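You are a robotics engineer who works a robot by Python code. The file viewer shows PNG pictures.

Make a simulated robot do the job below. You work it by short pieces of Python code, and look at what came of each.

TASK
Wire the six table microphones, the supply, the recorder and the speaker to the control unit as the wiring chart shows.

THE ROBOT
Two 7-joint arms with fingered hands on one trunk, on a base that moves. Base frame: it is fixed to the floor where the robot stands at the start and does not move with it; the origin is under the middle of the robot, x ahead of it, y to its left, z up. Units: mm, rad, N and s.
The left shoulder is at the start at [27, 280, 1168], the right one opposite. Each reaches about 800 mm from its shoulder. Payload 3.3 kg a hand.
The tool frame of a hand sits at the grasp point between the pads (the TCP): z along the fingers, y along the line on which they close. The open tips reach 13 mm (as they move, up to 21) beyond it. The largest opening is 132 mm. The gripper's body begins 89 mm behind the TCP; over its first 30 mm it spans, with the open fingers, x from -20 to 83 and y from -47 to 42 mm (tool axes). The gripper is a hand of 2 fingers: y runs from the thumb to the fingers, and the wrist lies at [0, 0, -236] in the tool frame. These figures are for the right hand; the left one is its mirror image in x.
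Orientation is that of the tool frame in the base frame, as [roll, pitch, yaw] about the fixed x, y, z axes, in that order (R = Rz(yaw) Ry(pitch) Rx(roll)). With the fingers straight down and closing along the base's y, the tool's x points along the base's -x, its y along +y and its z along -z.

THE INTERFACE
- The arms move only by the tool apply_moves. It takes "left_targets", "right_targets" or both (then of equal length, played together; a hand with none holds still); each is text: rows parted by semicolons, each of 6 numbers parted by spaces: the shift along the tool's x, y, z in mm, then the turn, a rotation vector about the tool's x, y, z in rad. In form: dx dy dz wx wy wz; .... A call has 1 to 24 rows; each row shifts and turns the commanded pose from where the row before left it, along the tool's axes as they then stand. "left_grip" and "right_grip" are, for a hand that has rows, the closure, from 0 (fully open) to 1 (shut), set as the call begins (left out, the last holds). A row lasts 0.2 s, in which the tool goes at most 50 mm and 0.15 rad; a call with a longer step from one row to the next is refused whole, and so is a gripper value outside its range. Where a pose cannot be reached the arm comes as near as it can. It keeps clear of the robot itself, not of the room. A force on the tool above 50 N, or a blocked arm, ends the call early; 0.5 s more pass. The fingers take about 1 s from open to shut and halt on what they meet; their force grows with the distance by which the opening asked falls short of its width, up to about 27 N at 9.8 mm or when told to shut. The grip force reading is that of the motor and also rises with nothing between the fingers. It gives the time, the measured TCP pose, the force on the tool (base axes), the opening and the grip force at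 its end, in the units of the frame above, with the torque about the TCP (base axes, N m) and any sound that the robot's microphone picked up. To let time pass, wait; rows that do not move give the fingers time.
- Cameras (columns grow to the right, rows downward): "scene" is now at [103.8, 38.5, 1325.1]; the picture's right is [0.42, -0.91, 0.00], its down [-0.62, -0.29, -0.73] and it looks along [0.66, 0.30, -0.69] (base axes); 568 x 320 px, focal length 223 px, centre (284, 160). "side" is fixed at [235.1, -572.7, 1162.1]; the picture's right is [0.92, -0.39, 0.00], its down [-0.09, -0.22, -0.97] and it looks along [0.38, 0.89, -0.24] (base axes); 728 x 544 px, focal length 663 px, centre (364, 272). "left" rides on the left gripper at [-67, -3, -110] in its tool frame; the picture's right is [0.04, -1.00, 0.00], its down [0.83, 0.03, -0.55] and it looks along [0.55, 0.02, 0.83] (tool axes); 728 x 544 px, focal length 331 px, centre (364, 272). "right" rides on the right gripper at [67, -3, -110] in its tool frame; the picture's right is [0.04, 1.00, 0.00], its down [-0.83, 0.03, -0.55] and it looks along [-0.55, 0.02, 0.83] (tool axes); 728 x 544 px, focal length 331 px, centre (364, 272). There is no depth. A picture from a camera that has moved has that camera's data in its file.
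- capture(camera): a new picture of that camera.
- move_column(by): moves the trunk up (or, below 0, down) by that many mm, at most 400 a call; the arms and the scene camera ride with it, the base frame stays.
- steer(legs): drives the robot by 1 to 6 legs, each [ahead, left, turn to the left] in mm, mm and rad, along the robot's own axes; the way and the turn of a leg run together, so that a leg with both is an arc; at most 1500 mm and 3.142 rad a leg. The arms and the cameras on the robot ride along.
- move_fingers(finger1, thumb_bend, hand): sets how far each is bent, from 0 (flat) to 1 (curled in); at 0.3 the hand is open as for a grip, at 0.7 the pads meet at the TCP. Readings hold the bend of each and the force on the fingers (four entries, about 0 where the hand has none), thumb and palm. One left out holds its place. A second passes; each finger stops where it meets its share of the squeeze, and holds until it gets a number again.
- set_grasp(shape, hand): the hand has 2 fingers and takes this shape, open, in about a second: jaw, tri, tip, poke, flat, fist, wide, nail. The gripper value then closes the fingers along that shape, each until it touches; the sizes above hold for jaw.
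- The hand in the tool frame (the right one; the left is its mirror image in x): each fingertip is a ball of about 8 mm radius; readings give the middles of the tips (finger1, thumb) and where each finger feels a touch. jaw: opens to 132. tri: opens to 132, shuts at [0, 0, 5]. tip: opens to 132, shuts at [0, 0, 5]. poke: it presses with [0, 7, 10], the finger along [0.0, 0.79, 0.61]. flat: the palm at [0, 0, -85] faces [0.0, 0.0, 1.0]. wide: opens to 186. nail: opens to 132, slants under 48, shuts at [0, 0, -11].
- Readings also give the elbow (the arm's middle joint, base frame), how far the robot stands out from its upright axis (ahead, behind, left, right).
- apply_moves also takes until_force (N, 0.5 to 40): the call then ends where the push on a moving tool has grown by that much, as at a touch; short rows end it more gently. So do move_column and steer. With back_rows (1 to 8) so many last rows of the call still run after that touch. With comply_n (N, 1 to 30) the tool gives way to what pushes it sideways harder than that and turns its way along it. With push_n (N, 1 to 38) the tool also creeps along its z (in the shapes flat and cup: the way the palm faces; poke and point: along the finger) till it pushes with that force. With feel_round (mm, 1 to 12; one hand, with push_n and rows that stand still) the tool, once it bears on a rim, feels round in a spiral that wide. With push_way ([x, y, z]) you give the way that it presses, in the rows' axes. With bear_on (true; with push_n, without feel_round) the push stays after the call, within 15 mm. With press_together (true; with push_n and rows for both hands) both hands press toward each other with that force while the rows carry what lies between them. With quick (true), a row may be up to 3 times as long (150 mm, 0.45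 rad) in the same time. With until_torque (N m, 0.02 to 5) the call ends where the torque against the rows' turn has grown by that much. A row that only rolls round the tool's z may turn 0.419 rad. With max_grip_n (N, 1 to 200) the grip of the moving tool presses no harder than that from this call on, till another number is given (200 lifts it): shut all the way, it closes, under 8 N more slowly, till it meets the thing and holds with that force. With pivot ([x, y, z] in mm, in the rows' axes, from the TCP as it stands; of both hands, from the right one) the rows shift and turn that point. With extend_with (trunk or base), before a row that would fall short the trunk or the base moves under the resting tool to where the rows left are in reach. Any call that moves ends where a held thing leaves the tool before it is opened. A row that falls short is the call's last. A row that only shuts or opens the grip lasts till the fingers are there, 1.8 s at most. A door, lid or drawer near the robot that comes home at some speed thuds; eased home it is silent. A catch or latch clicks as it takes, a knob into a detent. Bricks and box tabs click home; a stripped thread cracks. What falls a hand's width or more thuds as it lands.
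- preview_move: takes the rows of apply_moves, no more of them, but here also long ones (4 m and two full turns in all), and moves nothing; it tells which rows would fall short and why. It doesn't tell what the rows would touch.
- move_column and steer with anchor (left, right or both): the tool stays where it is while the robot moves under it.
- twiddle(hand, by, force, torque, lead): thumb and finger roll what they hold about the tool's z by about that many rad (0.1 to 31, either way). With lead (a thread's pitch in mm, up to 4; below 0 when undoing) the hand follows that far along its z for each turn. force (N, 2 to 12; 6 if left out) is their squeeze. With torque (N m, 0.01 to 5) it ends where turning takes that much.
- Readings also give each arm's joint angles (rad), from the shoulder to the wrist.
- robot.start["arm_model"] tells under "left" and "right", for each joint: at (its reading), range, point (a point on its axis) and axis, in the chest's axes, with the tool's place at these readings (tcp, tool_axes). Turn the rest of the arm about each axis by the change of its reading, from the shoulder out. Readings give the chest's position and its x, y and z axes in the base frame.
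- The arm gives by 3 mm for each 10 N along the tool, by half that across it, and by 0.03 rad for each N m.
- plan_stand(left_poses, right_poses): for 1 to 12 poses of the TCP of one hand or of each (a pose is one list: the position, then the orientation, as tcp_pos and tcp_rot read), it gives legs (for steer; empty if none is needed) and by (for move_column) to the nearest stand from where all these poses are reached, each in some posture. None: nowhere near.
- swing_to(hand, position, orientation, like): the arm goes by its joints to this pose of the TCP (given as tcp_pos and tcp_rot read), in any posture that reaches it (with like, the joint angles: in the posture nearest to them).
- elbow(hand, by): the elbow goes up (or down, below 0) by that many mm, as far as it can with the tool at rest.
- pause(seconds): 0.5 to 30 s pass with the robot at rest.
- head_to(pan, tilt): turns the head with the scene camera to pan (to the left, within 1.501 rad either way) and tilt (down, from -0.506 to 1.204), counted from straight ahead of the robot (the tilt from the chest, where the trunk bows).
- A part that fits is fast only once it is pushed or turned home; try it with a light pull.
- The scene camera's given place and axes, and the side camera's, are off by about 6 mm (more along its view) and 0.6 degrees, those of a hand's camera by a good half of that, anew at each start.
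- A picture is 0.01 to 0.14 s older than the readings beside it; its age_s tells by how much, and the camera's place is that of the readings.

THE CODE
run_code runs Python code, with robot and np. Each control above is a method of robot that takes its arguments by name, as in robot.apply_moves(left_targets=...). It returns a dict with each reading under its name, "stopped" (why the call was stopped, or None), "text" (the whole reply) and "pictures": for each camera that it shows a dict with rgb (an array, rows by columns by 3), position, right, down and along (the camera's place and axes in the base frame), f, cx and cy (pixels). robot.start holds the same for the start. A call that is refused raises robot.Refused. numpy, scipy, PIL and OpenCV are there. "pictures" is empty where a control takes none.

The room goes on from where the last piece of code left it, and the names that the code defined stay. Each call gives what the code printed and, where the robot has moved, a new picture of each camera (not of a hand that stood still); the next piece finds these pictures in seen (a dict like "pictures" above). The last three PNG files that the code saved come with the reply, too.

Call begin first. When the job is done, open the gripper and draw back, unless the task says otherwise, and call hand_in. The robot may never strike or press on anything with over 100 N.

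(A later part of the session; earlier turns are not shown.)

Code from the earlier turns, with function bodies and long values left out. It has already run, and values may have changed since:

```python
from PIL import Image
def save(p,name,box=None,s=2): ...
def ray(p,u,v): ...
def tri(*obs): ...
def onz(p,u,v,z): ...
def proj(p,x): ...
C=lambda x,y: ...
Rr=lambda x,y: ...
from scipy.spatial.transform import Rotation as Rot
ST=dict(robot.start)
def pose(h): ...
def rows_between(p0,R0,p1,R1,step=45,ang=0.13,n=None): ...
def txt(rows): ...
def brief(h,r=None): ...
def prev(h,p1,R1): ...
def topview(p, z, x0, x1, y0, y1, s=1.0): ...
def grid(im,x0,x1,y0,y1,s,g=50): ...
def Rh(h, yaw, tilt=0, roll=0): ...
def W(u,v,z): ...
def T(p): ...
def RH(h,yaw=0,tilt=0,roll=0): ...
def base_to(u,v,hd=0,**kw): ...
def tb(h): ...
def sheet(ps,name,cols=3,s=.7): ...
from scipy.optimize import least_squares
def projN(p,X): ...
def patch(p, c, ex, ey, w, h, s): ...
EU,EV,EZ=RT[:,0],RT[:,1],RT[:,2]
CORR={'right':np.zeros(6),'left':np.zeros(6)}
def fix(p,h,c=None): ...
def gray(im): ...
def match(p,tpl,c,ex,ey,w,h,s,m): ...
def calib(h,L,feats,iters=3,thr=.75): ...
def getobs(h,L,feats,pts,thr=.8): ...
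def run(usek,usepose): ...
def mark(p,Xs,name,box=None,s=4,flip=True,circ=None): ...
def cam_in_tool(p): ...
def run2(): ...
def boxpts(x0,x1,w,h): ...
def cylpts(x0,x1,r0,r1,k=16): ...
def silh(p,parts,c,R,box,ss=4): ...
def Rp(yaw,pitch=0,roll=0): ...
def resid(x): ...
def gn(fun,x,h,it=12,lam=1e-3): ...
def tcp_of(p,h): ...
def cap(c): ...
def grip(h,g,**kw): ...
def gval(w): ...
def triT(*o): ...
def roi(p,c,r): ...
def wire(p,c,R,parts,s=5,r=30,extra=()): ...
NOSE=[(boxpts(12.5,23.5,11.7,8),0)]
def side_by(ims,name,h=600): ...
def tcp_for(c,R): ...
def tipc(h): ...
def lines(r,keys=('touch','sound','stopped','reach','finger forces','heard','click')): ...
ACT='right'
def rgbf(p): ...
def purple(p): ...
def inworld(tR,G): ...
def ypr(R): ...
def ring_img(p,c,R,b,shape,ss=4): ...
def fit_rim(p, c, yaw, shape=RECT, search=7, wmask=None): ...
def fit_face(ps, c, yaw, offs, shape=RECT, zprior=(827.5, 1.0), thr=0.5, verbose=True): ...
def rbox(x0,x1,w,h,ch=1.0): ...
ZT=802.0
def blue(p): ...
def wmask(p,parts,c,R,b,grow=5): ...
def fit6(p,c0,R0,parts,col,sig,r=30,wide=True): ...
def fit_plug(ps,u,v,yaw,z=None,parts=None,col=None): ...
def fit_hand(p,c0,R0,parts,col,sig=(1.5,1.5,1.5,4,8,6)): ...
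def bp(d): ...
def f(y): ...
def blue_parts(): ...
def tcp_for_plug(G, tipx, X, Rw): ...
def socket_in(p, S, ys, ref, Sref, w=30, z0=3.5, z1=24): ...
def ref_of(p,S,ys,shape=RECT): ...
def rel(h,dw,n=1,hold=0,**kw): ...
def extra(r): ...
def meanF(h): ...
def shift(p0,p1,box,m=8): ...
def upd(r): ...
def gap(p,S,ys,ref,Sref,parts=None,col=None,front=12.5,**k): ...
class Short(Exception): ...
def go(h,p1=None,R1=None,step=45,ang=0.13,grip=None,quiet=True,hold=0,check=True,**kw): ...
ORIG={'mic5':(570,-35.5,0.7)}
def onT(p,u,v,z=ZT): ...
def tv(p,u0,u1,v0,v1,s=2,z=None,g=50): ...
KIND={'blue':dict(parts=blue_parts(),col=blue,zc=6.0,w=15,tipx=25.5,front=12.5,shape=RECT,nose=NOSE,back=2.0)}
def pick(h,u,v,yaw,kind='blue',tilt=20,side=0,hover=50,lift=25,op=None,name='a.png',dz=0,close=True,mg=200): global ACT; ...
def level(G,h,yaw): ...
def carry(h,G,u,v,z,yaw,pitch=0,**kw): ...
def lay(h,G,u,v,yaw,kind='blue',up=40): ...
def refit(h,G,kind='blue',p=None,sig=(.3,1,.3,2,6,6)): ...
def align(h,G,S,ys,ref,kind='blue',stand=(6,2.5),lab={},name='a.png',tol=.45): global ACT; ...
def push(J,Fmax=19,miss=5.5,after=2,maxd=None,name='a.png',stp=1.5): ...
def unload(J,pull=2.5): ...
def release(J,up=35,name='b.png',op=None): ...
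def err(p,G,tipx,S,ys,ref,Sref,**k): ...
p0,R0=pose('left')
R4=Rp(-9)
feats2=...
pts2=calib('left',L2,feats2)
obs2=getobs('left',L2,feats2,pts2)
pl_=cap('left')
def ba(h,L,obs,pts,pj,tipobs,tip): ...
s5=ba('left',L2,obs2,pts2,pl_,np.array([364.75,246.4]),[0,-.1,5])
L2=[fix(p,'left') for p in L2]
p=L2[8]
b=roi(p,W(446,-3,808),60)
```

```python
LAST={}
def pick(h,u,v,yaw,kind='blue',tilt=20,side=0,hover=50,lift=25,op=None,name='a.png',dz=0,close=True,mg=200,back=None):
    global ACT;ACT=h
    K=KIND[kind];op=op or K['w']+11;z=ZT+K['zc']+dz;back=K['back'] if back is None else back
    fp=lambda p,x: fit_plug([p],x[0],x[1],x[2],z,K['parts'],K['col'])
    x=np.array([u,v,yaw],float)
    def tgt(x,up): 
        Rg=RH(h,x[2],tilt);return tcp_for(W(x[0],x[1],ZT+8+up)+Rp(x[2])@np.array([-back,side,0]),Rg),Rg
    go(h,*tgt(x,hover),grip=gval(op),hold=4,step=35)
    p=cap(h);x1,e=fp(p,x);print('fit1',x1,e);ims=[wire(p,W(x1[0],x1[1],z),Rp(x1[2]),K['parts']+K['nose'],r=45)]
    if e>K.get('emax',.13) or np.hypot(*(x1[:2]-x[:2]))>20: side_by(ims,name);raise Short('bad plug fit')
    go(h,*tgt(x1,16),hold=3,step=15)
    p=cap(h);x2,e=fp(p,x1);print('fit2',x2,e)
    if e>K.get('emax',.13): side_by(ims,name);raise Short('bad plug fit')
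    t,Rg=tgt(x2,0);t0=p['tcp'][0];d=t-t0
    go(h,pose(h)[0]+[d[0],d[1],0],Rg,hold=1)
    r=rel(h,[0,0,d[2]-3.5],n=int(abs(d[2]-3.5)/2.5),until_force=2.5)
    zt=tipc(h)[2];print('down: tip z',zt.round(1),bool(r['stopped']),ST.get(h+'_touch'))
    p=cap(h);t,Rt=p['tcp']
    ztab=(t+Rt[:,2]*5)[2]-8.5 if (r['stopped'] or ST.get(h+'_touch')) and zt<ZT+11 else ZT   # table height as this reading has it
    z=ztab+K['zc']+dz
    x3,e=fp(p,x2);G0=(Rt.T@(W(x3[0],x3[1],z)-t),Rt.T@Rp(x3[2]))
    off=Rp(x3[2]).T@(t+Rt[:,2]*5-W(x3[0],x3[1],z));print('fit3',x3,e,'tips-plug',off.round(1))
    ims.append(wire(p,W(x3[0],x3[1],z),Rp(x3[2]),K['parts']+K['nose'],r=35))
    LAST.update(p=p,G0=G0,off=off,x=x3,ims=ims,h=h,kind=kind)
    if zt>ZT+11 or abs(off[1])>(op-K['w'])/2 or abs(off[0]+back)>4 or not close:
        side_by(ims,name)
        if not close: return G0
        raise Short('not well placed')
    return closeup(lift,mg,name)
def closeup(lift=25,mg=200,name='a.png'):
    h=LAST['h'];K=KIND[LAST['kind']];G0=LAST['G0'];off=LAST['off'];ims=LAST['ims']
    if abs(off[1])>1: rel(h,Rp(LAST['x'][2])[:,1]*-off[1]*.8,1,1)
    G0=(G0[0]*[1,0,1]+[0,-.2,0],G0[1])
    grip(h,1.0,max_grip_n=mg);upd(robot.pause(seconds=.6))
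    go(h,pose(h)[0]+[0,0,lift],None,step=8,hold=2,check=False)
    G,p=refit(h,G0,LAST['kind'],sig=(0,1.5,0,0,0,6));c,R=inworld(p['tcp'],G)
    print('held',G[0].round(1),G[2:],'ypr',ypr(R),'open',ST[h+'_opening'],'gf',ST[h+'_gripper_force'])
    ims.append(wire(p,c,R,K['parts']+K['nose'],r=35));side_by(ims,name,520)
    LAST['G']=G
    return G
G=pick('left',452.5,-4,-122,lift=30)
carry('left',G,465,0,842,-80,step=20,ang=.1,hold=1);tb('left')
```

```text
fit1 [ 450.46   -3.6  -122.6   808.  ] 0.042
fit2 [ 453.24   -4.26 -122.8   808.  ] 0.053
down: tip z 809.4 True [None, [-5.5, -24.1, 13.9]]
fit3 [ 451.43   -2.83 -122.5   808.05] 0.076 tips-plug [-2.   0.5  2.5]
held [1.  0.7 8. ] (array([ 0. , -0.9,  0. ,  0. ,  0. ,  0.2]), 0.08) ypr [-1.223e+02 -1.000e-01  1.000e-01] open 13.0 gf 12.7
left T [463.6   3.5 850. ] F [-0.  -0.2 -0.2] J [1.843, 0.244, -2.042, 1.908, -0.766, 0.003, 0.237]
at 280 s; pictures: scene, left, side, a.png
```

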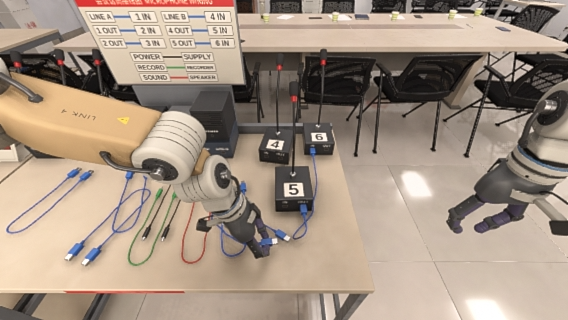

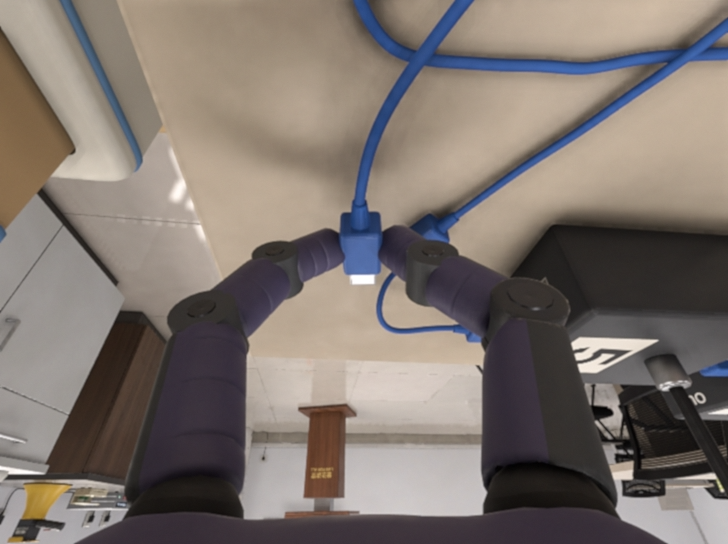

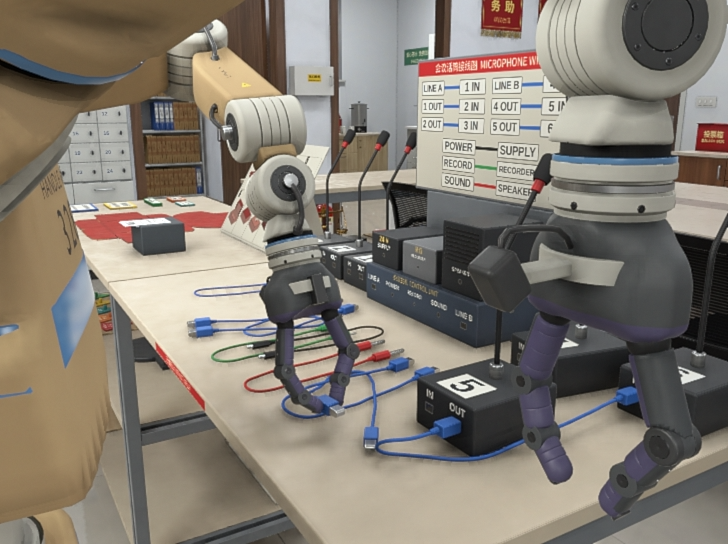

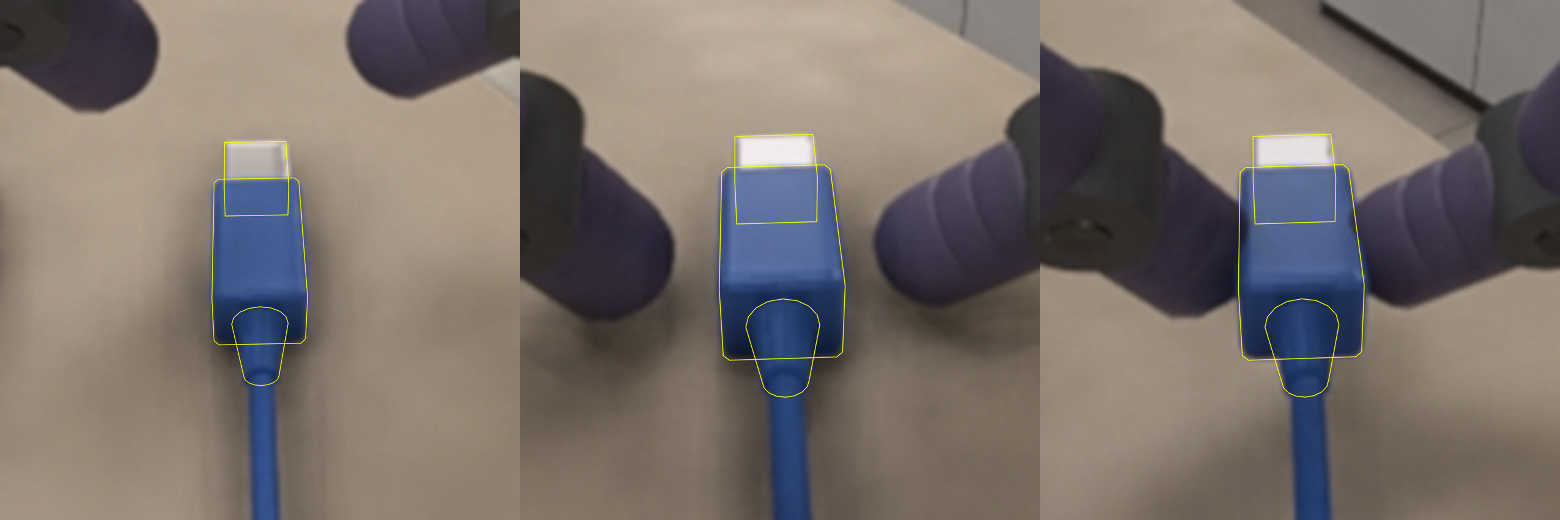

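```python
lay('left',G,455,0,-105,up=60)
go('left',W(500,120,930),RH('left',-30,20),quiet=False)
# what stand reaches microphone 4 with the left hand?
def pl(h,p,R): return list(np.round(p,1))+list(Rot.from_matrix(R).as_euler('xyz').round(4))
poses=[pl('left',W(792,31,840),RH('left',0,20)),pl('left',W(822,-14,840),RH('left',-9,35,-20)),pl('left',W(865,55,840),RH('left',0,35,-20)),pl('left',W(504,-31,815),RH('left',-123,20))]
print(RH('left',0,0,20)[:,2]@EV)
print(robot.plan_stand(left_poses=poses)['text'])
```

```text
lay z 809.4 True
left T [502.2 120.5 929.3] F [-0.5 -0.1  0. ] J [2.075, 0.511, -1.977, 2.171, -1.045, -0.07, 1.11]
0.34202014332566866
legs: [[75.0, 75.0, 0.0], [0.0, 0.0, -0.524]]
by: 0.0
at 289 s; pictures: scene, left, side
```

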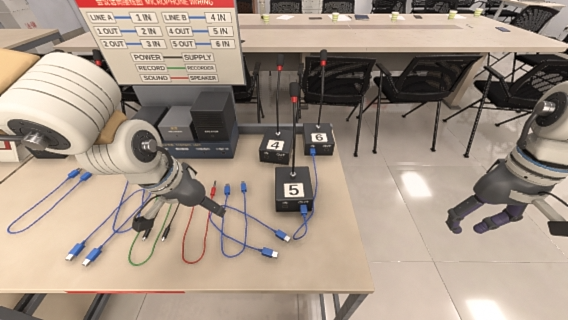

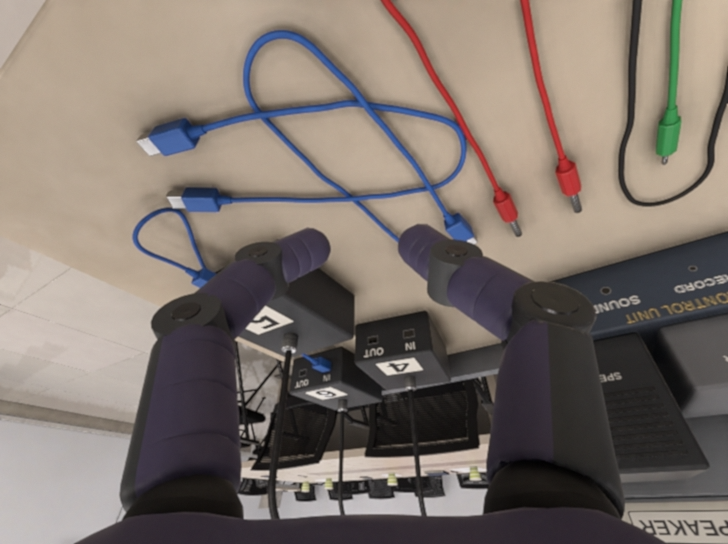

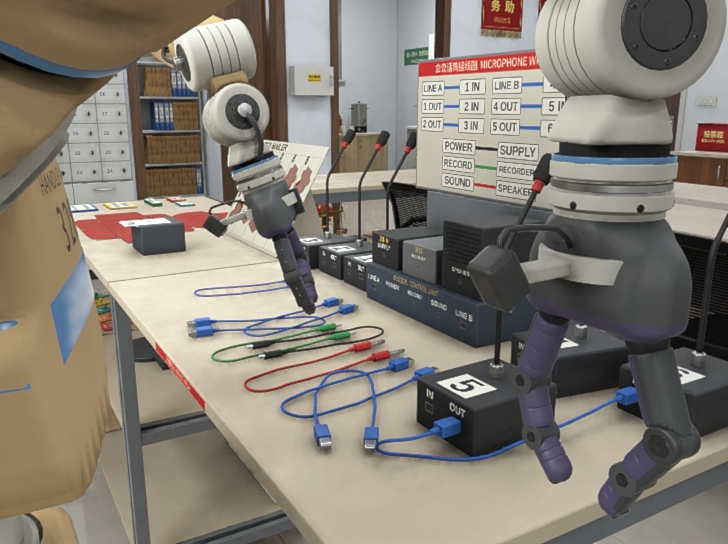

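```python
go('left',W(440,290,980),RH('left',10,15),quiet=False)
base_to(115,65,0)
base_to(165,60,-35)
tb('left');tb('right')
upd(robot.head_to(pan=0.55,tilt=0.72))
for P_,R_ in[(W(700,60,900),RH('left',0,25)),(W(822,-14,840),RH('left',-9,35,-20)),(W(865,55,840),RH('left',0,35,-20)),(W(792,31,840),RH('left',0,20))]:
    print(prev('left',P_,R_)[:200])
```

```text
left T [440.1 291.3 980.7] F [-0.2  0.3  0.6] J [2.456, 0.918, -2.115, 2.431, -1.318, 0.182, 1.6]
base [116.3  70.5] -0.08 None
base [159.5  56.3] -34.57 None
left T [624.4 139.  978.8] F [-0.4 -0.6  0. ] J [2.454, 0.916, -2.115, 2.429, -1.318, 0.182, 1.597]
right T [ 240.8 -406.3  960.5] F [ 0.2 -0.6 -0.3] J [2.353, 0.867, -2.171, 2.161, -1.325, 0.38, 1.197]
every row is in reach
left fingertips at the last pose, as now bent (base frame): [[691.0, 128.0, 895.0], [685.0, 170.0, 895.0]]
every row is in reach
left fingertips at the last pose, as now bent (base frame): [[819.0, 69.0, 843.0], [820.0, 109.0, 828.0]]
every row is in reach
left fingertips at the last pose, as now bent (base frame): [[856.0, 143.0, 843.0], [851.0, 183.0, 828.0]]
every row is in reach
left fingertips at the last pose, as now bent (base frame): [[785.0, 110.0, 835.0], [780.0, 153.0, 835.0]]
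at 297 s; pictures: scene, right, left, side
```

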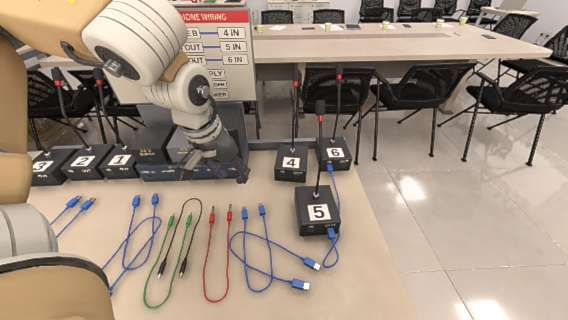

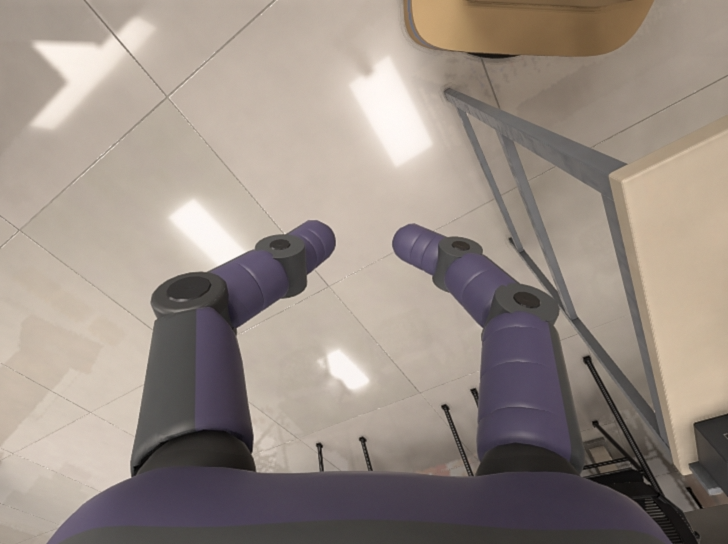

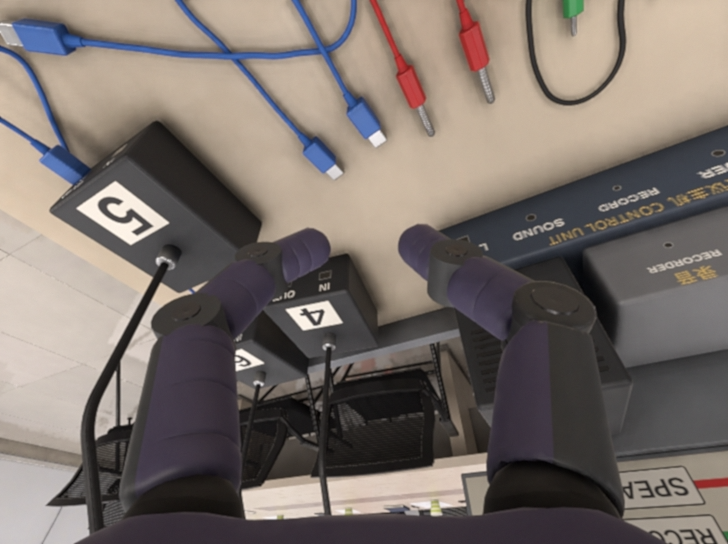

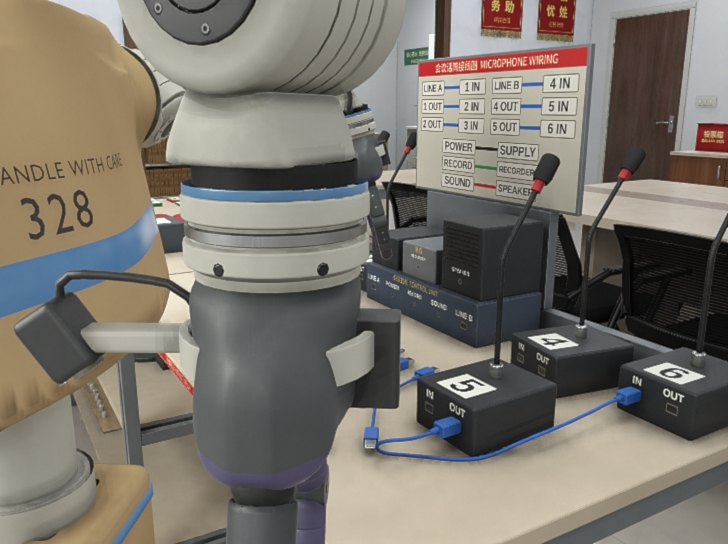

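```python
try: go('right',W(90,-440,1000),None,quiet=False)
except Short as ex: print(ex)
go('left',W(690,60,900),RH('left',-12,25),hold=3,grip=gval(120));N1=cap('left')
go('left',W(725,35,872),RH('left',-12,30,-10),hold=3);N2=cap('left')
S4,y4,d=fit_face([N1,N2],W(768,19,832),-9,[0,-47],zprior=(832,1),thr=.6)
cen4=S4+Rp(y4)@np.array([59,-23.5,0]);print('centre',T(cen4).round(1));ORIG['mic4']=(*T(cen4)[:2],y4)
SB,yB,d=fit_face([N1],W(790,167,832),0,[0],zprior=(832,1),thr=.6)
Image.fromarray(tv(N1,700,980,-120,220,3,ZT,25)).save('a.png')
```

```text
right hand would fall short: row 6, 7, 8 (row 6: joint 3, 5 at its end (1 is at the shoulder); short by 8.0 mm and 0.0 rad; another posture of the arm reaches the last pose; with extend_with the robot looks for a place from which the rows are in reach)
right fingertips at the last pose, as now bent (base frame): [[154.0, -408.0, 992.0], [135.0, -443.0, 995.0]]
face [766.7  19.9 833.   -9. ] n [0.97, 0.97, 0.95, 0.95] chi 0.51 last d [-0.6 -0.5 -0.1]
centre [821.3 -12.6 833. ]
face [790. 167. 832.   0.] n [] chi 0.0 last d [0. 0. 0.]
at 300 s; pictures: scene, left, side, a.png
```

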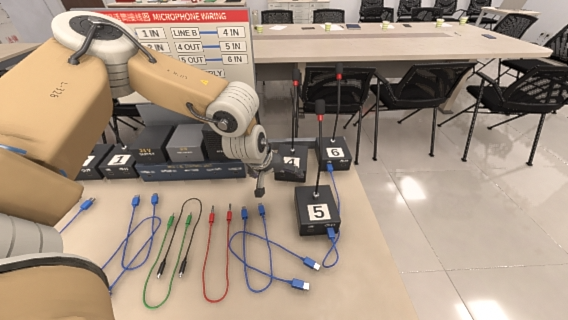

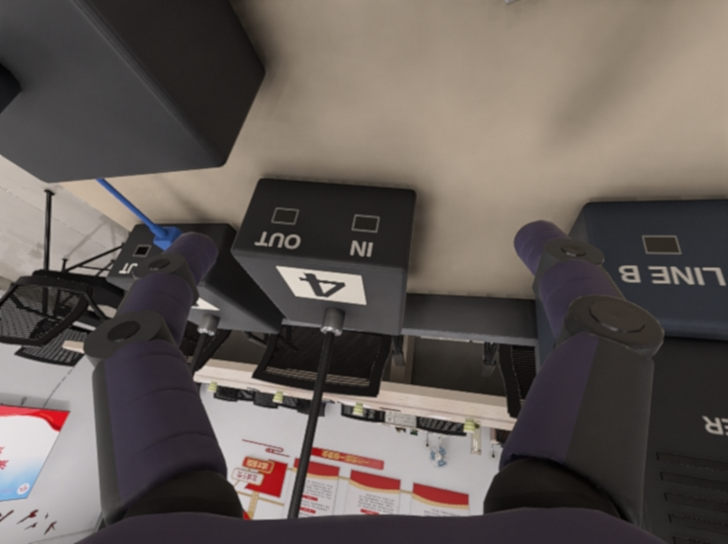

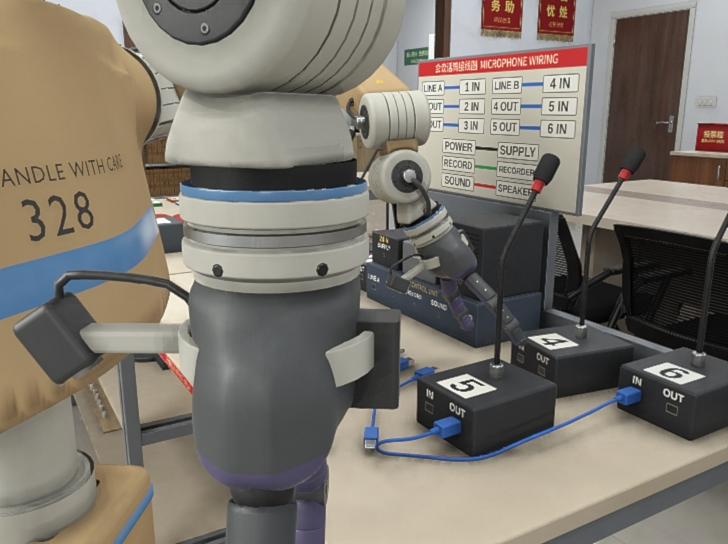

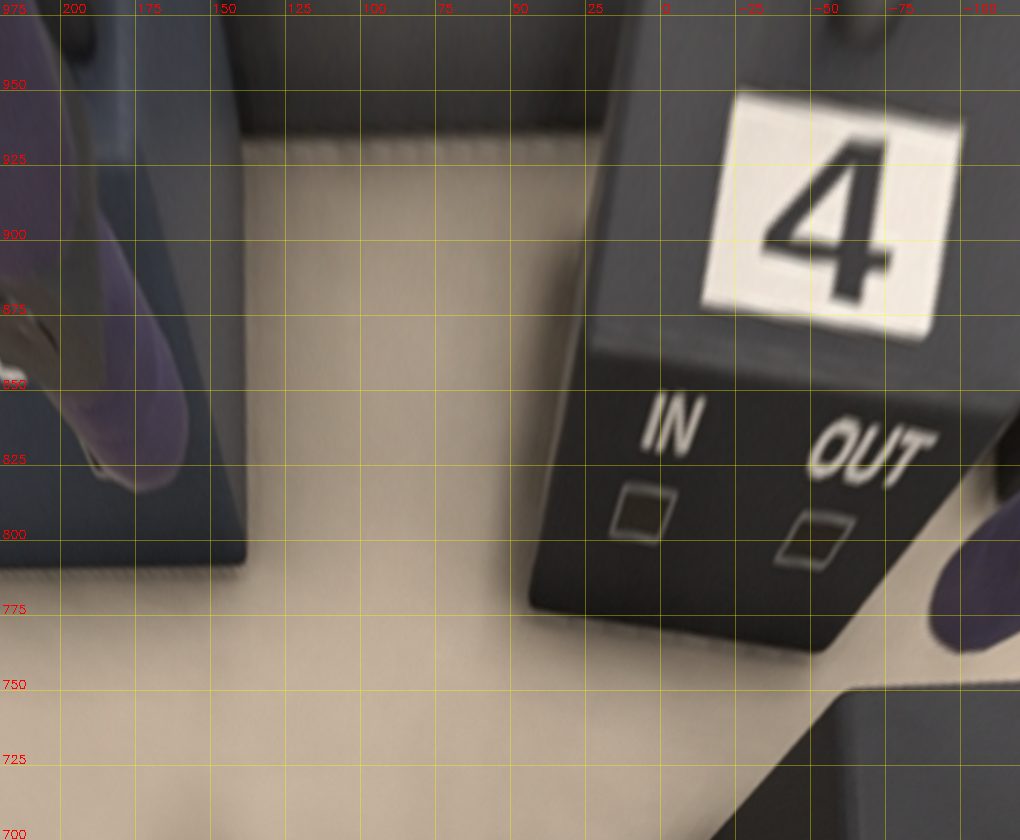

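```python
for c in [(260,-400,1230),(300,-420,1220),(200,-450,1220)]:
    try: go('right',W(*c),None,quiet=False);break
    except Short as ex: print(str(ex)[:150])
ACT='left'
Rg=RH('left',y4,35,-10);cg=cen4+[0,0,1]
go('left',tcp_for(cg,Rg)-Rg[:,2]*70,Rg,step=20,hold=1);tb('left')
r=go('left',tcp_for(cg,Rg),Rg,step=6,until_force=3.5);print(r['stopped'],ST.get('left_touch'));tb('left');print(T(ST['left_elbow']))
```

```text
right hand would fall short: row 7, 8 (row 7: joint 3, 5 at its end (1 is at the shoulder); short by 12.0 mm and 0.0 rad; the last pose is in reach wi
right hand would fall short: row 7, 8 (row 7: joint 3, 5 at its end (1 is at the shoulder); short by 15.0 mm and 0.0 rad; the last pose is in reach wi
right hand would fall short: row 6, 7, 8 (row 6: joint 1, 3, 5 at its end (1 is at the shoulder); short by 13.0 mm and 0.0 rad; another posture of the
left T [778.3   3.2 895.6] F [0.2 0.7 0.7] J [1.911, 0.625, -2.126, 1.801, -1.0, -0.459, 1.616]
None None
left T [818.6 -13.3 836.8] F [-0.2  0.   0.5] J [1.733, 0.557, -2.15, 1.503, -0.798, -0.44, 1.414]
[ 630.48494468  235.89977646 1185.9       ]
at 304 s; pictures: scene, left, side
```

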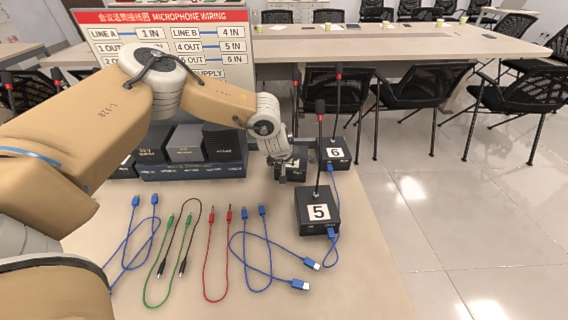

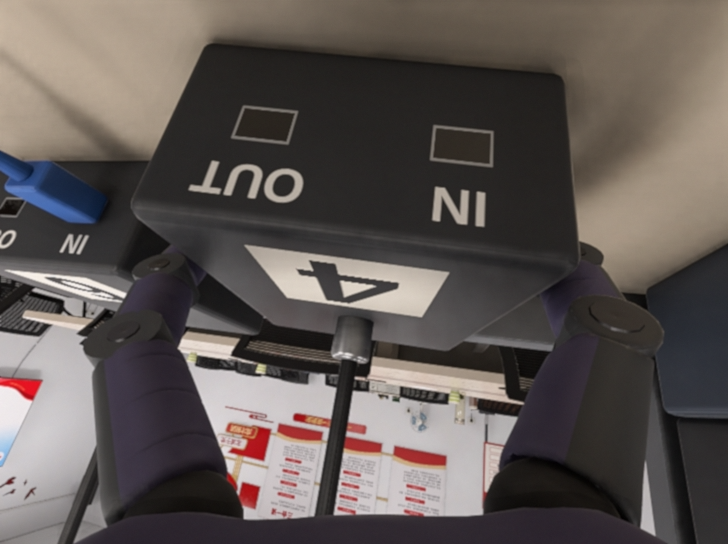

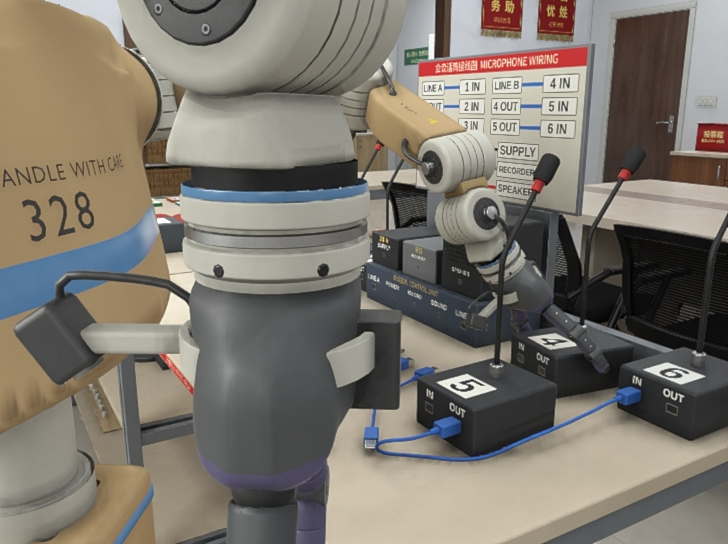

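```python
grip('left',1.0,max_grip_n=15);upd(robot.pause(seconds=.8));brief('left');print(ST['left_finger forces'],ST.get('left_touch'))
p0,R0=pose('left');Rz=Rot.from_euler('z',-y4,degrees=True).as_matrix();R1=Rz@R0
c0=tipc('left')
r=go('left',tcp_for(W(852,42,c0[2]),R1),R1,step=4,hold=3);tb('left')
for k in range(16):
    rel('left',W(2,0,0),1,3);F=T(meanF('left'));print(T(tipc('left')).round(1),F.round(1))
    if F[0]<-11: break
```

```text
left t 306.9 pos [813.6  90.7 836.7] rot [2.933, -0.601, 0.091] F [0.2, -1.2, 0.1] open 98.2 gf 15.0  
[14.8, 0.0, 0.0, 0.0, 13.3, 0.0] [[1.0, 51.3, 4.8], [-1.3, -52.5, 6.2]]
left T [849.2  41.7 837. ] F [-1.4 -6.3  0.2] J [1.721, 0.649, -2.128, 1.485, -0.857, -0.461, 1.457]
[851.8  41.5 832.6] [-3.7 -4.1 -0.2]
[852.8  41.1 832.1] [-6.3 -3.5  1.2]
[855.5  41.8 833.8] [-7.  -3.   1.5]
[855.9  42.2 832.7] [-7.9 -2.1  2.2]
[858.9  42.2 834.3] [-8.2 -2.1  2. ]
[862.2  42.7 832.1] [-7.5 -1.3  2. ]
[862.1  42.4 833. ] [-7.4 -1.4  1.8]
[864.5  42.5 833.1] [-7.3 -1.4  2. ]
[867.7  44.1 831.3] [-7.1 -1.5  1.7]
[867.7  42.7 832.3] [-8.7 -1.6  1.2]
[868.1  42.5 832.2] [-12.9  -1.2   1.7]
at 321 s; pictures: scene, left, side
```

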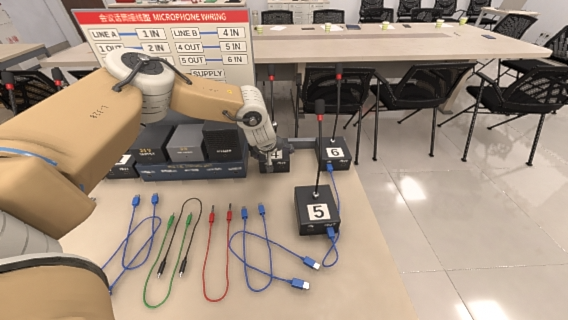

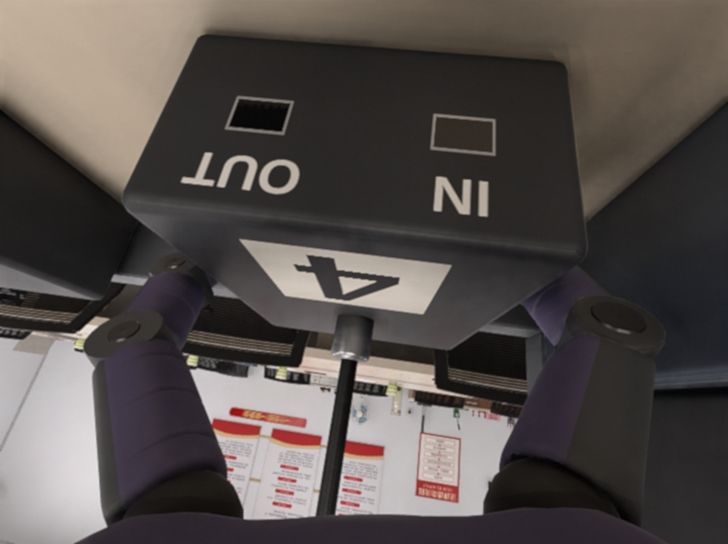

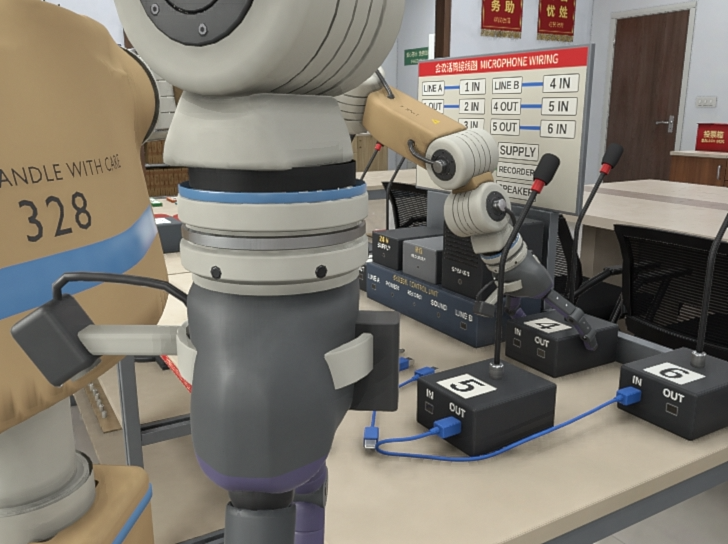

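```python
rel('left',W(-2.5,0,0),1,1)
grip('left',gval(112));upd(robot.pause(seconds=.5));brief('left')
p0,R0=pose('left');go('left',p0-R0[:,2]*80,R0,step=12,check=False)
go('left',W(735,55,885),RH('left',0,25),hold=3);N3=cap('left')
go('left',W(750,45,855),RH('left',0,25),hold=3);N4=cap('left')
S4i,y4,d=fit_face([N3,N4],W(810,66,832),0,[0,-47],zprior=(832,1),thr=.6)
S4o=S4i-47*Rp(y4)[:,1]
go('left',W(715,150,870),RH('left',0,25),hold=3);N5=cap('left')
SB,yB,d=fit_face([N5],W(790,167,832),0,[0],zprior=(832,1),thr=.6)
side_by([patch(N4,S4i-23.5*EV,-EV,-EZ,110,70,6),patch(N5,SB+40*EV,-EV,-EZ,150,70,6)],'a.png',420)
```

```text
left t 324.1 pos [851.9 153.  835.9] rot [2.945, -0.602, 0.241] F [-0.7, 0.2, 0.3] open 111.8 gf 0.1  
face [8.058e+02 6.660e+01 8.329e+02 4.000e-01] n [0.93, 0.92, 0.97, 0.94] chi 0.3 last d [-0.3 -0.1  0.1]
face [789.3 166.9 832.   -0. ] n [0.92] chi 0.0 last d [-0.  0. -0.]
at 330 s; pictures: scene, left, side, a.png
```

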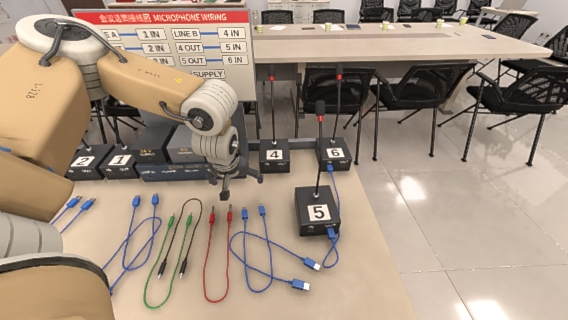

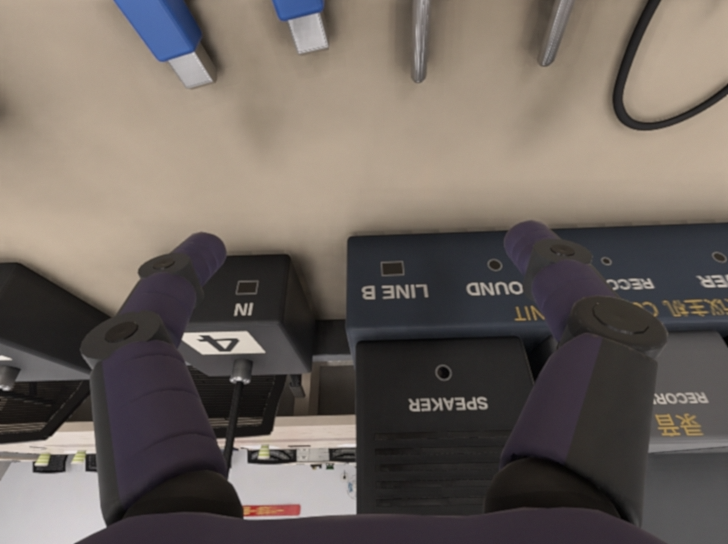

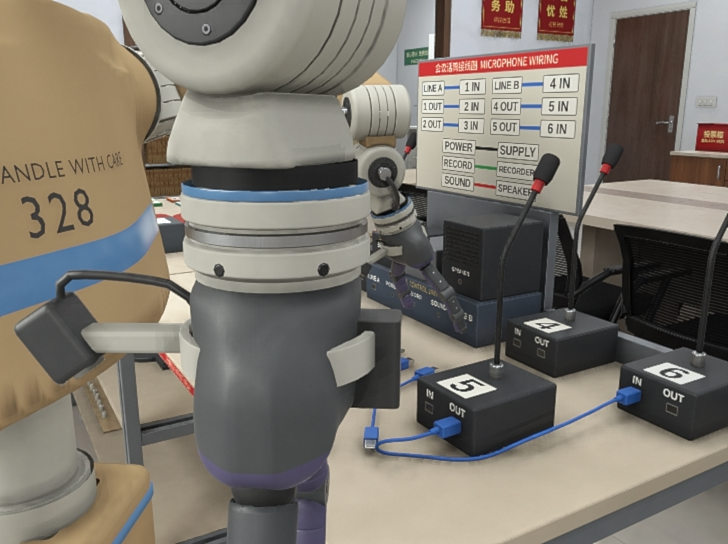

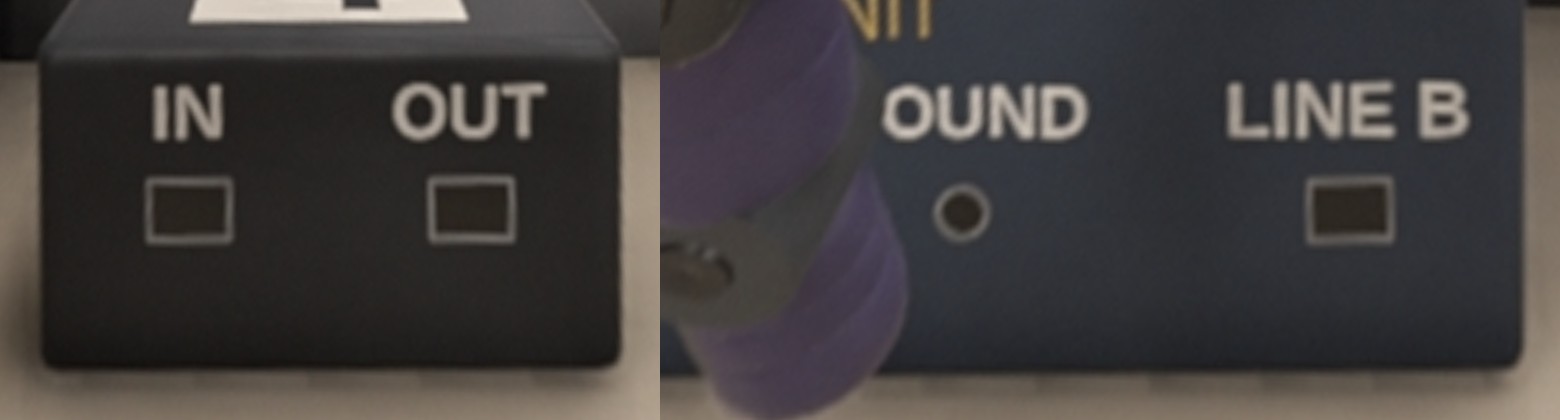

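```python
grip('left',gval(26))
G=pick('left',653,80,6,side=-1,lift=24)
carry('left',G,745,70,834,0,step=15,hold=1)
J=align('left',G,S4i,y4,N4,name='b.png')
```

```text
fit1 [657.24  83.19  12.3  808.  ] 0.035
fit2 [657.09  84.13  12.3  808.  ] 0.025
down: tip z 810.8 True [None, [-5.0, -23.3, 14.4]]
fit3 [656.97  84.38  12.2  807.55] 0.026 tips-plug [-2.  -2.5  2.5]
held [ 1.1 -0.4  8. ] (array([ 0. ,  0.2,  0. ,  0. ,  0. , -0.3]), 0.033) ypr [11.9 -0.  -0.1] open 13.5 gf 12.5
align [-5.9 -2.1  2.4] 0.99
align [-5.5 -0.2  0. ] 0.99
align [-5.5 -0.2  0. ] 0.99
align [-3.8 -0.1 -0.2] 0.98
at 348 s; pictures: scene, left, side, a.png, b.png
```

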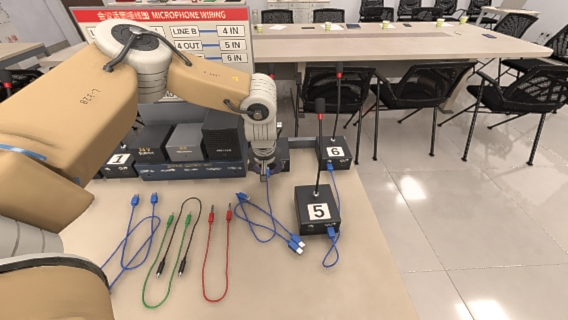

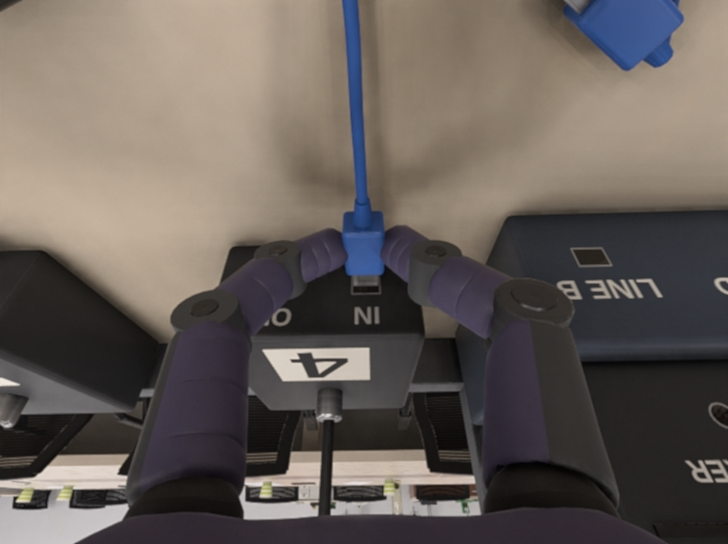

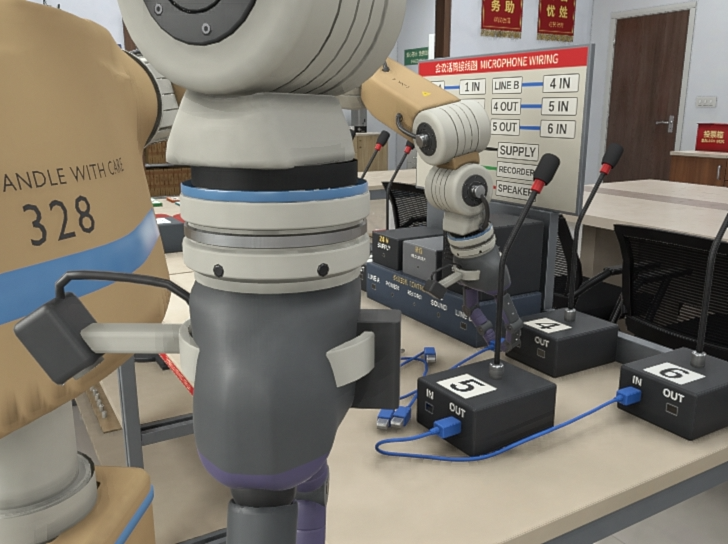

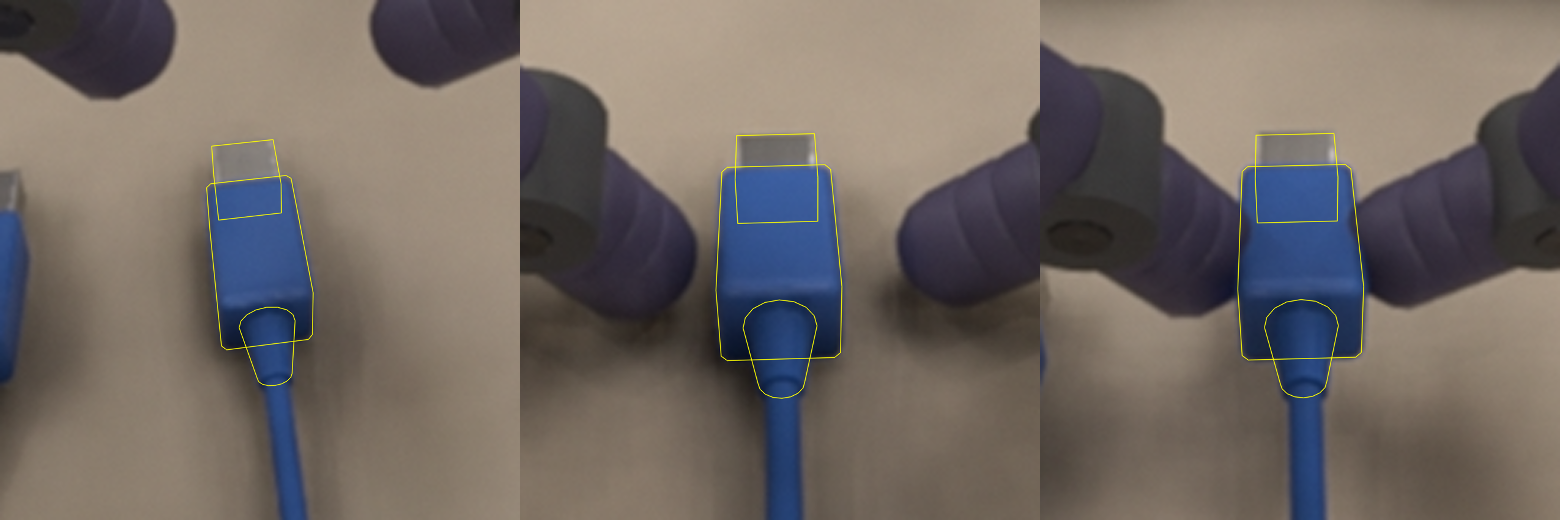

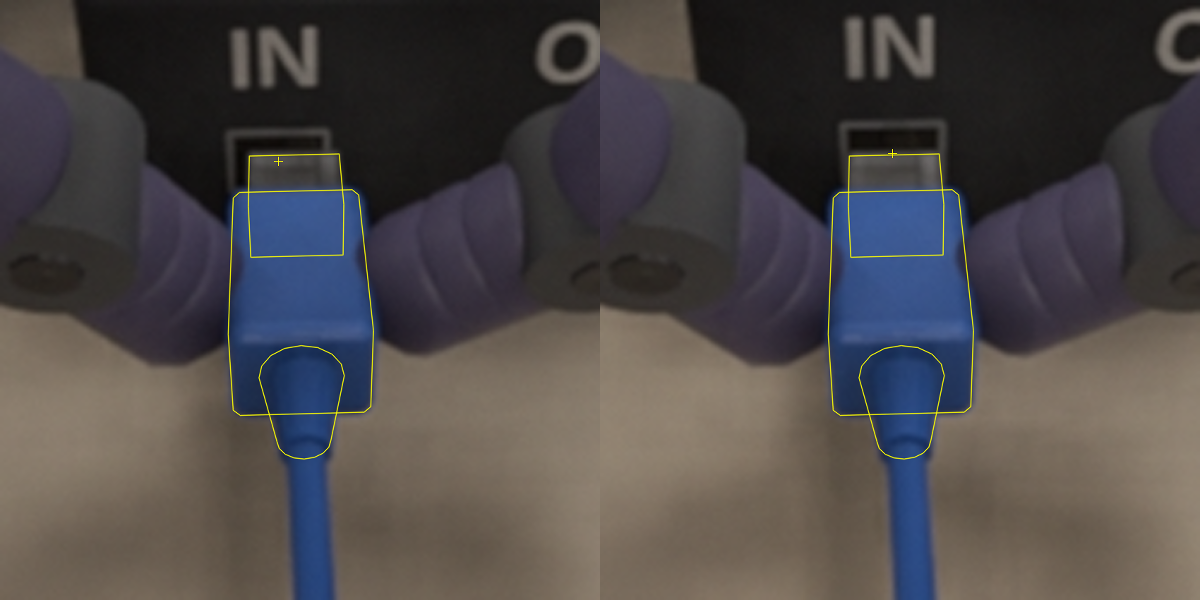

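```python
def seat(J,**k):
    snap,why=push(J,**k)
    if snap: unload(J);release(J)
    return snap,why
print(seat(J))
```

```text
-1.7:[0, 0, 0] 0.3:[0, 0, 0] -0.1:[0, 0, 0] 2.6:[0, 0, 0] 3.2:[0, 0, 0] 4.5:[0, 0, 0] 4.5:[0, 0, -1] 5.7:[-2, 1, 0] 8.3:[-5, 0, -1] 8.1:[-5, 1, -1] 9.8:[-6, 1, 0] 10.2:[-10, 1, 0] 10.5:[-12, 1, -1] 10.5:[-13, 0, -1] 10.6:[-13, 1, -1] 11.6:[-15, -1, -2] 12.0:[-18, 1, -1] 12.0:[-18, 0, -1] 12.0:[-21, 0, -1]
end: force snap False
(False, 'force')
at 365 s; pictures: scene, left, side, a.png
```

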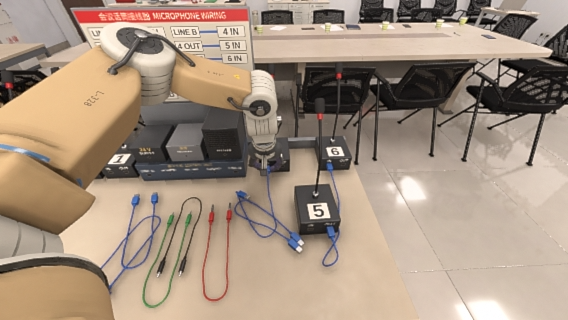

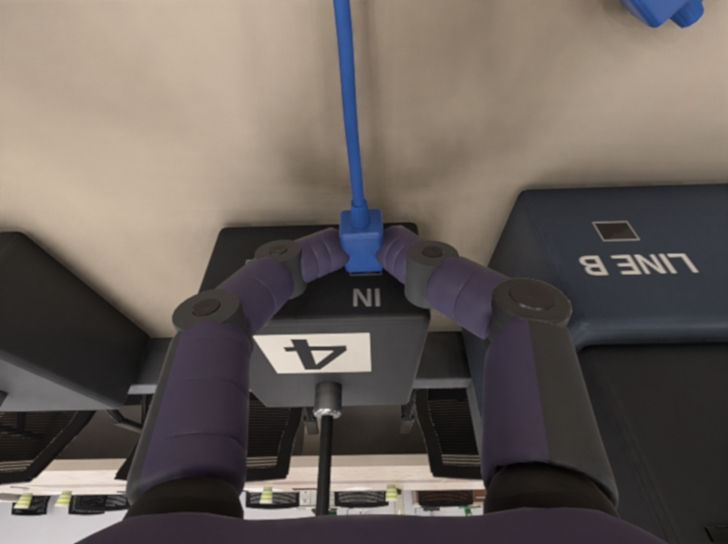

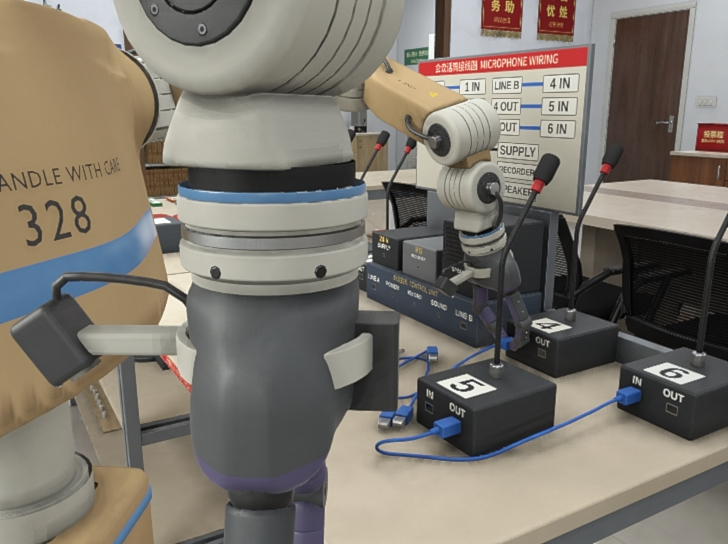

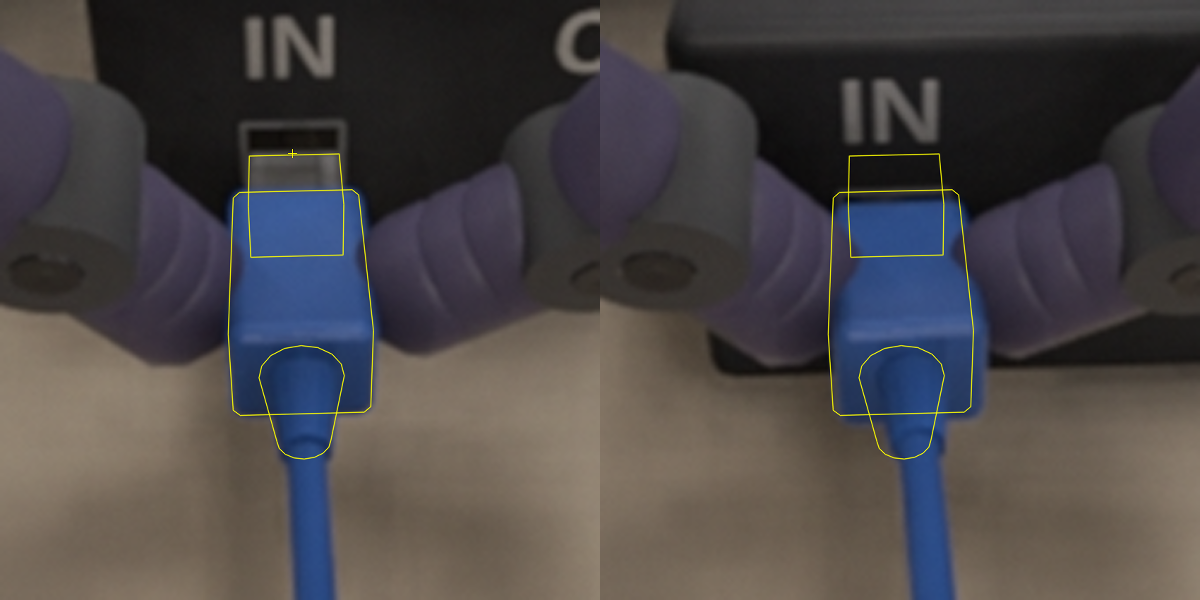

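```python
r=upd(robot.pause(seconds=1));print(T(meanF('left')).round(1),T(ST['left_moment']).round(2),ST['left_finger forces'],ST['left_fingertips'],ST.get('left_touch'))
p=cap('left')
G2=fit_hand(p,*inworld(p['tcp'],G),blue_parts(),blue,(2,2,1.5,4,6,8));c,R=inworld(p['tcp'],G2);print(G2[2:],ypr(R),ypr(inworld(p['tcp'],G)[1]))
print(err(p,G2,25.5,S4i,y4,N4,J['Sref'],z0=8))
side_by([patch(p,W(806,42,802),-EV,-EU,130,70,8),wire(p,c,R,blue_parts()+NOSE,r=30)],'a.png',560)
```

```text
[-20.7  -0.9  -1. ] [-0.06  0.05  0.02] [26.2, 0.1, 0.0, 0.0, 25.9, 0.0] [[-0.1, 12.3, 4.4], [0.3, -12.4, 3.3]] [[-0.1, 8.0, 3.7], [0.2, -7.9, 3.7]]
(array([-2.5, -0.6,  1.5, -0.5,  3.6,  1.5]), 0.024) [ 1.5 -3.8 -0.8] [ 0.  -0.2 -0.3]
(array([ 9.53102053, -0.25838459, -0.85501873]), 0.96, array([791.37719646, 167.3832941 , 833.38022081]))
at 366 s; pictures: scene, side, a.png
```

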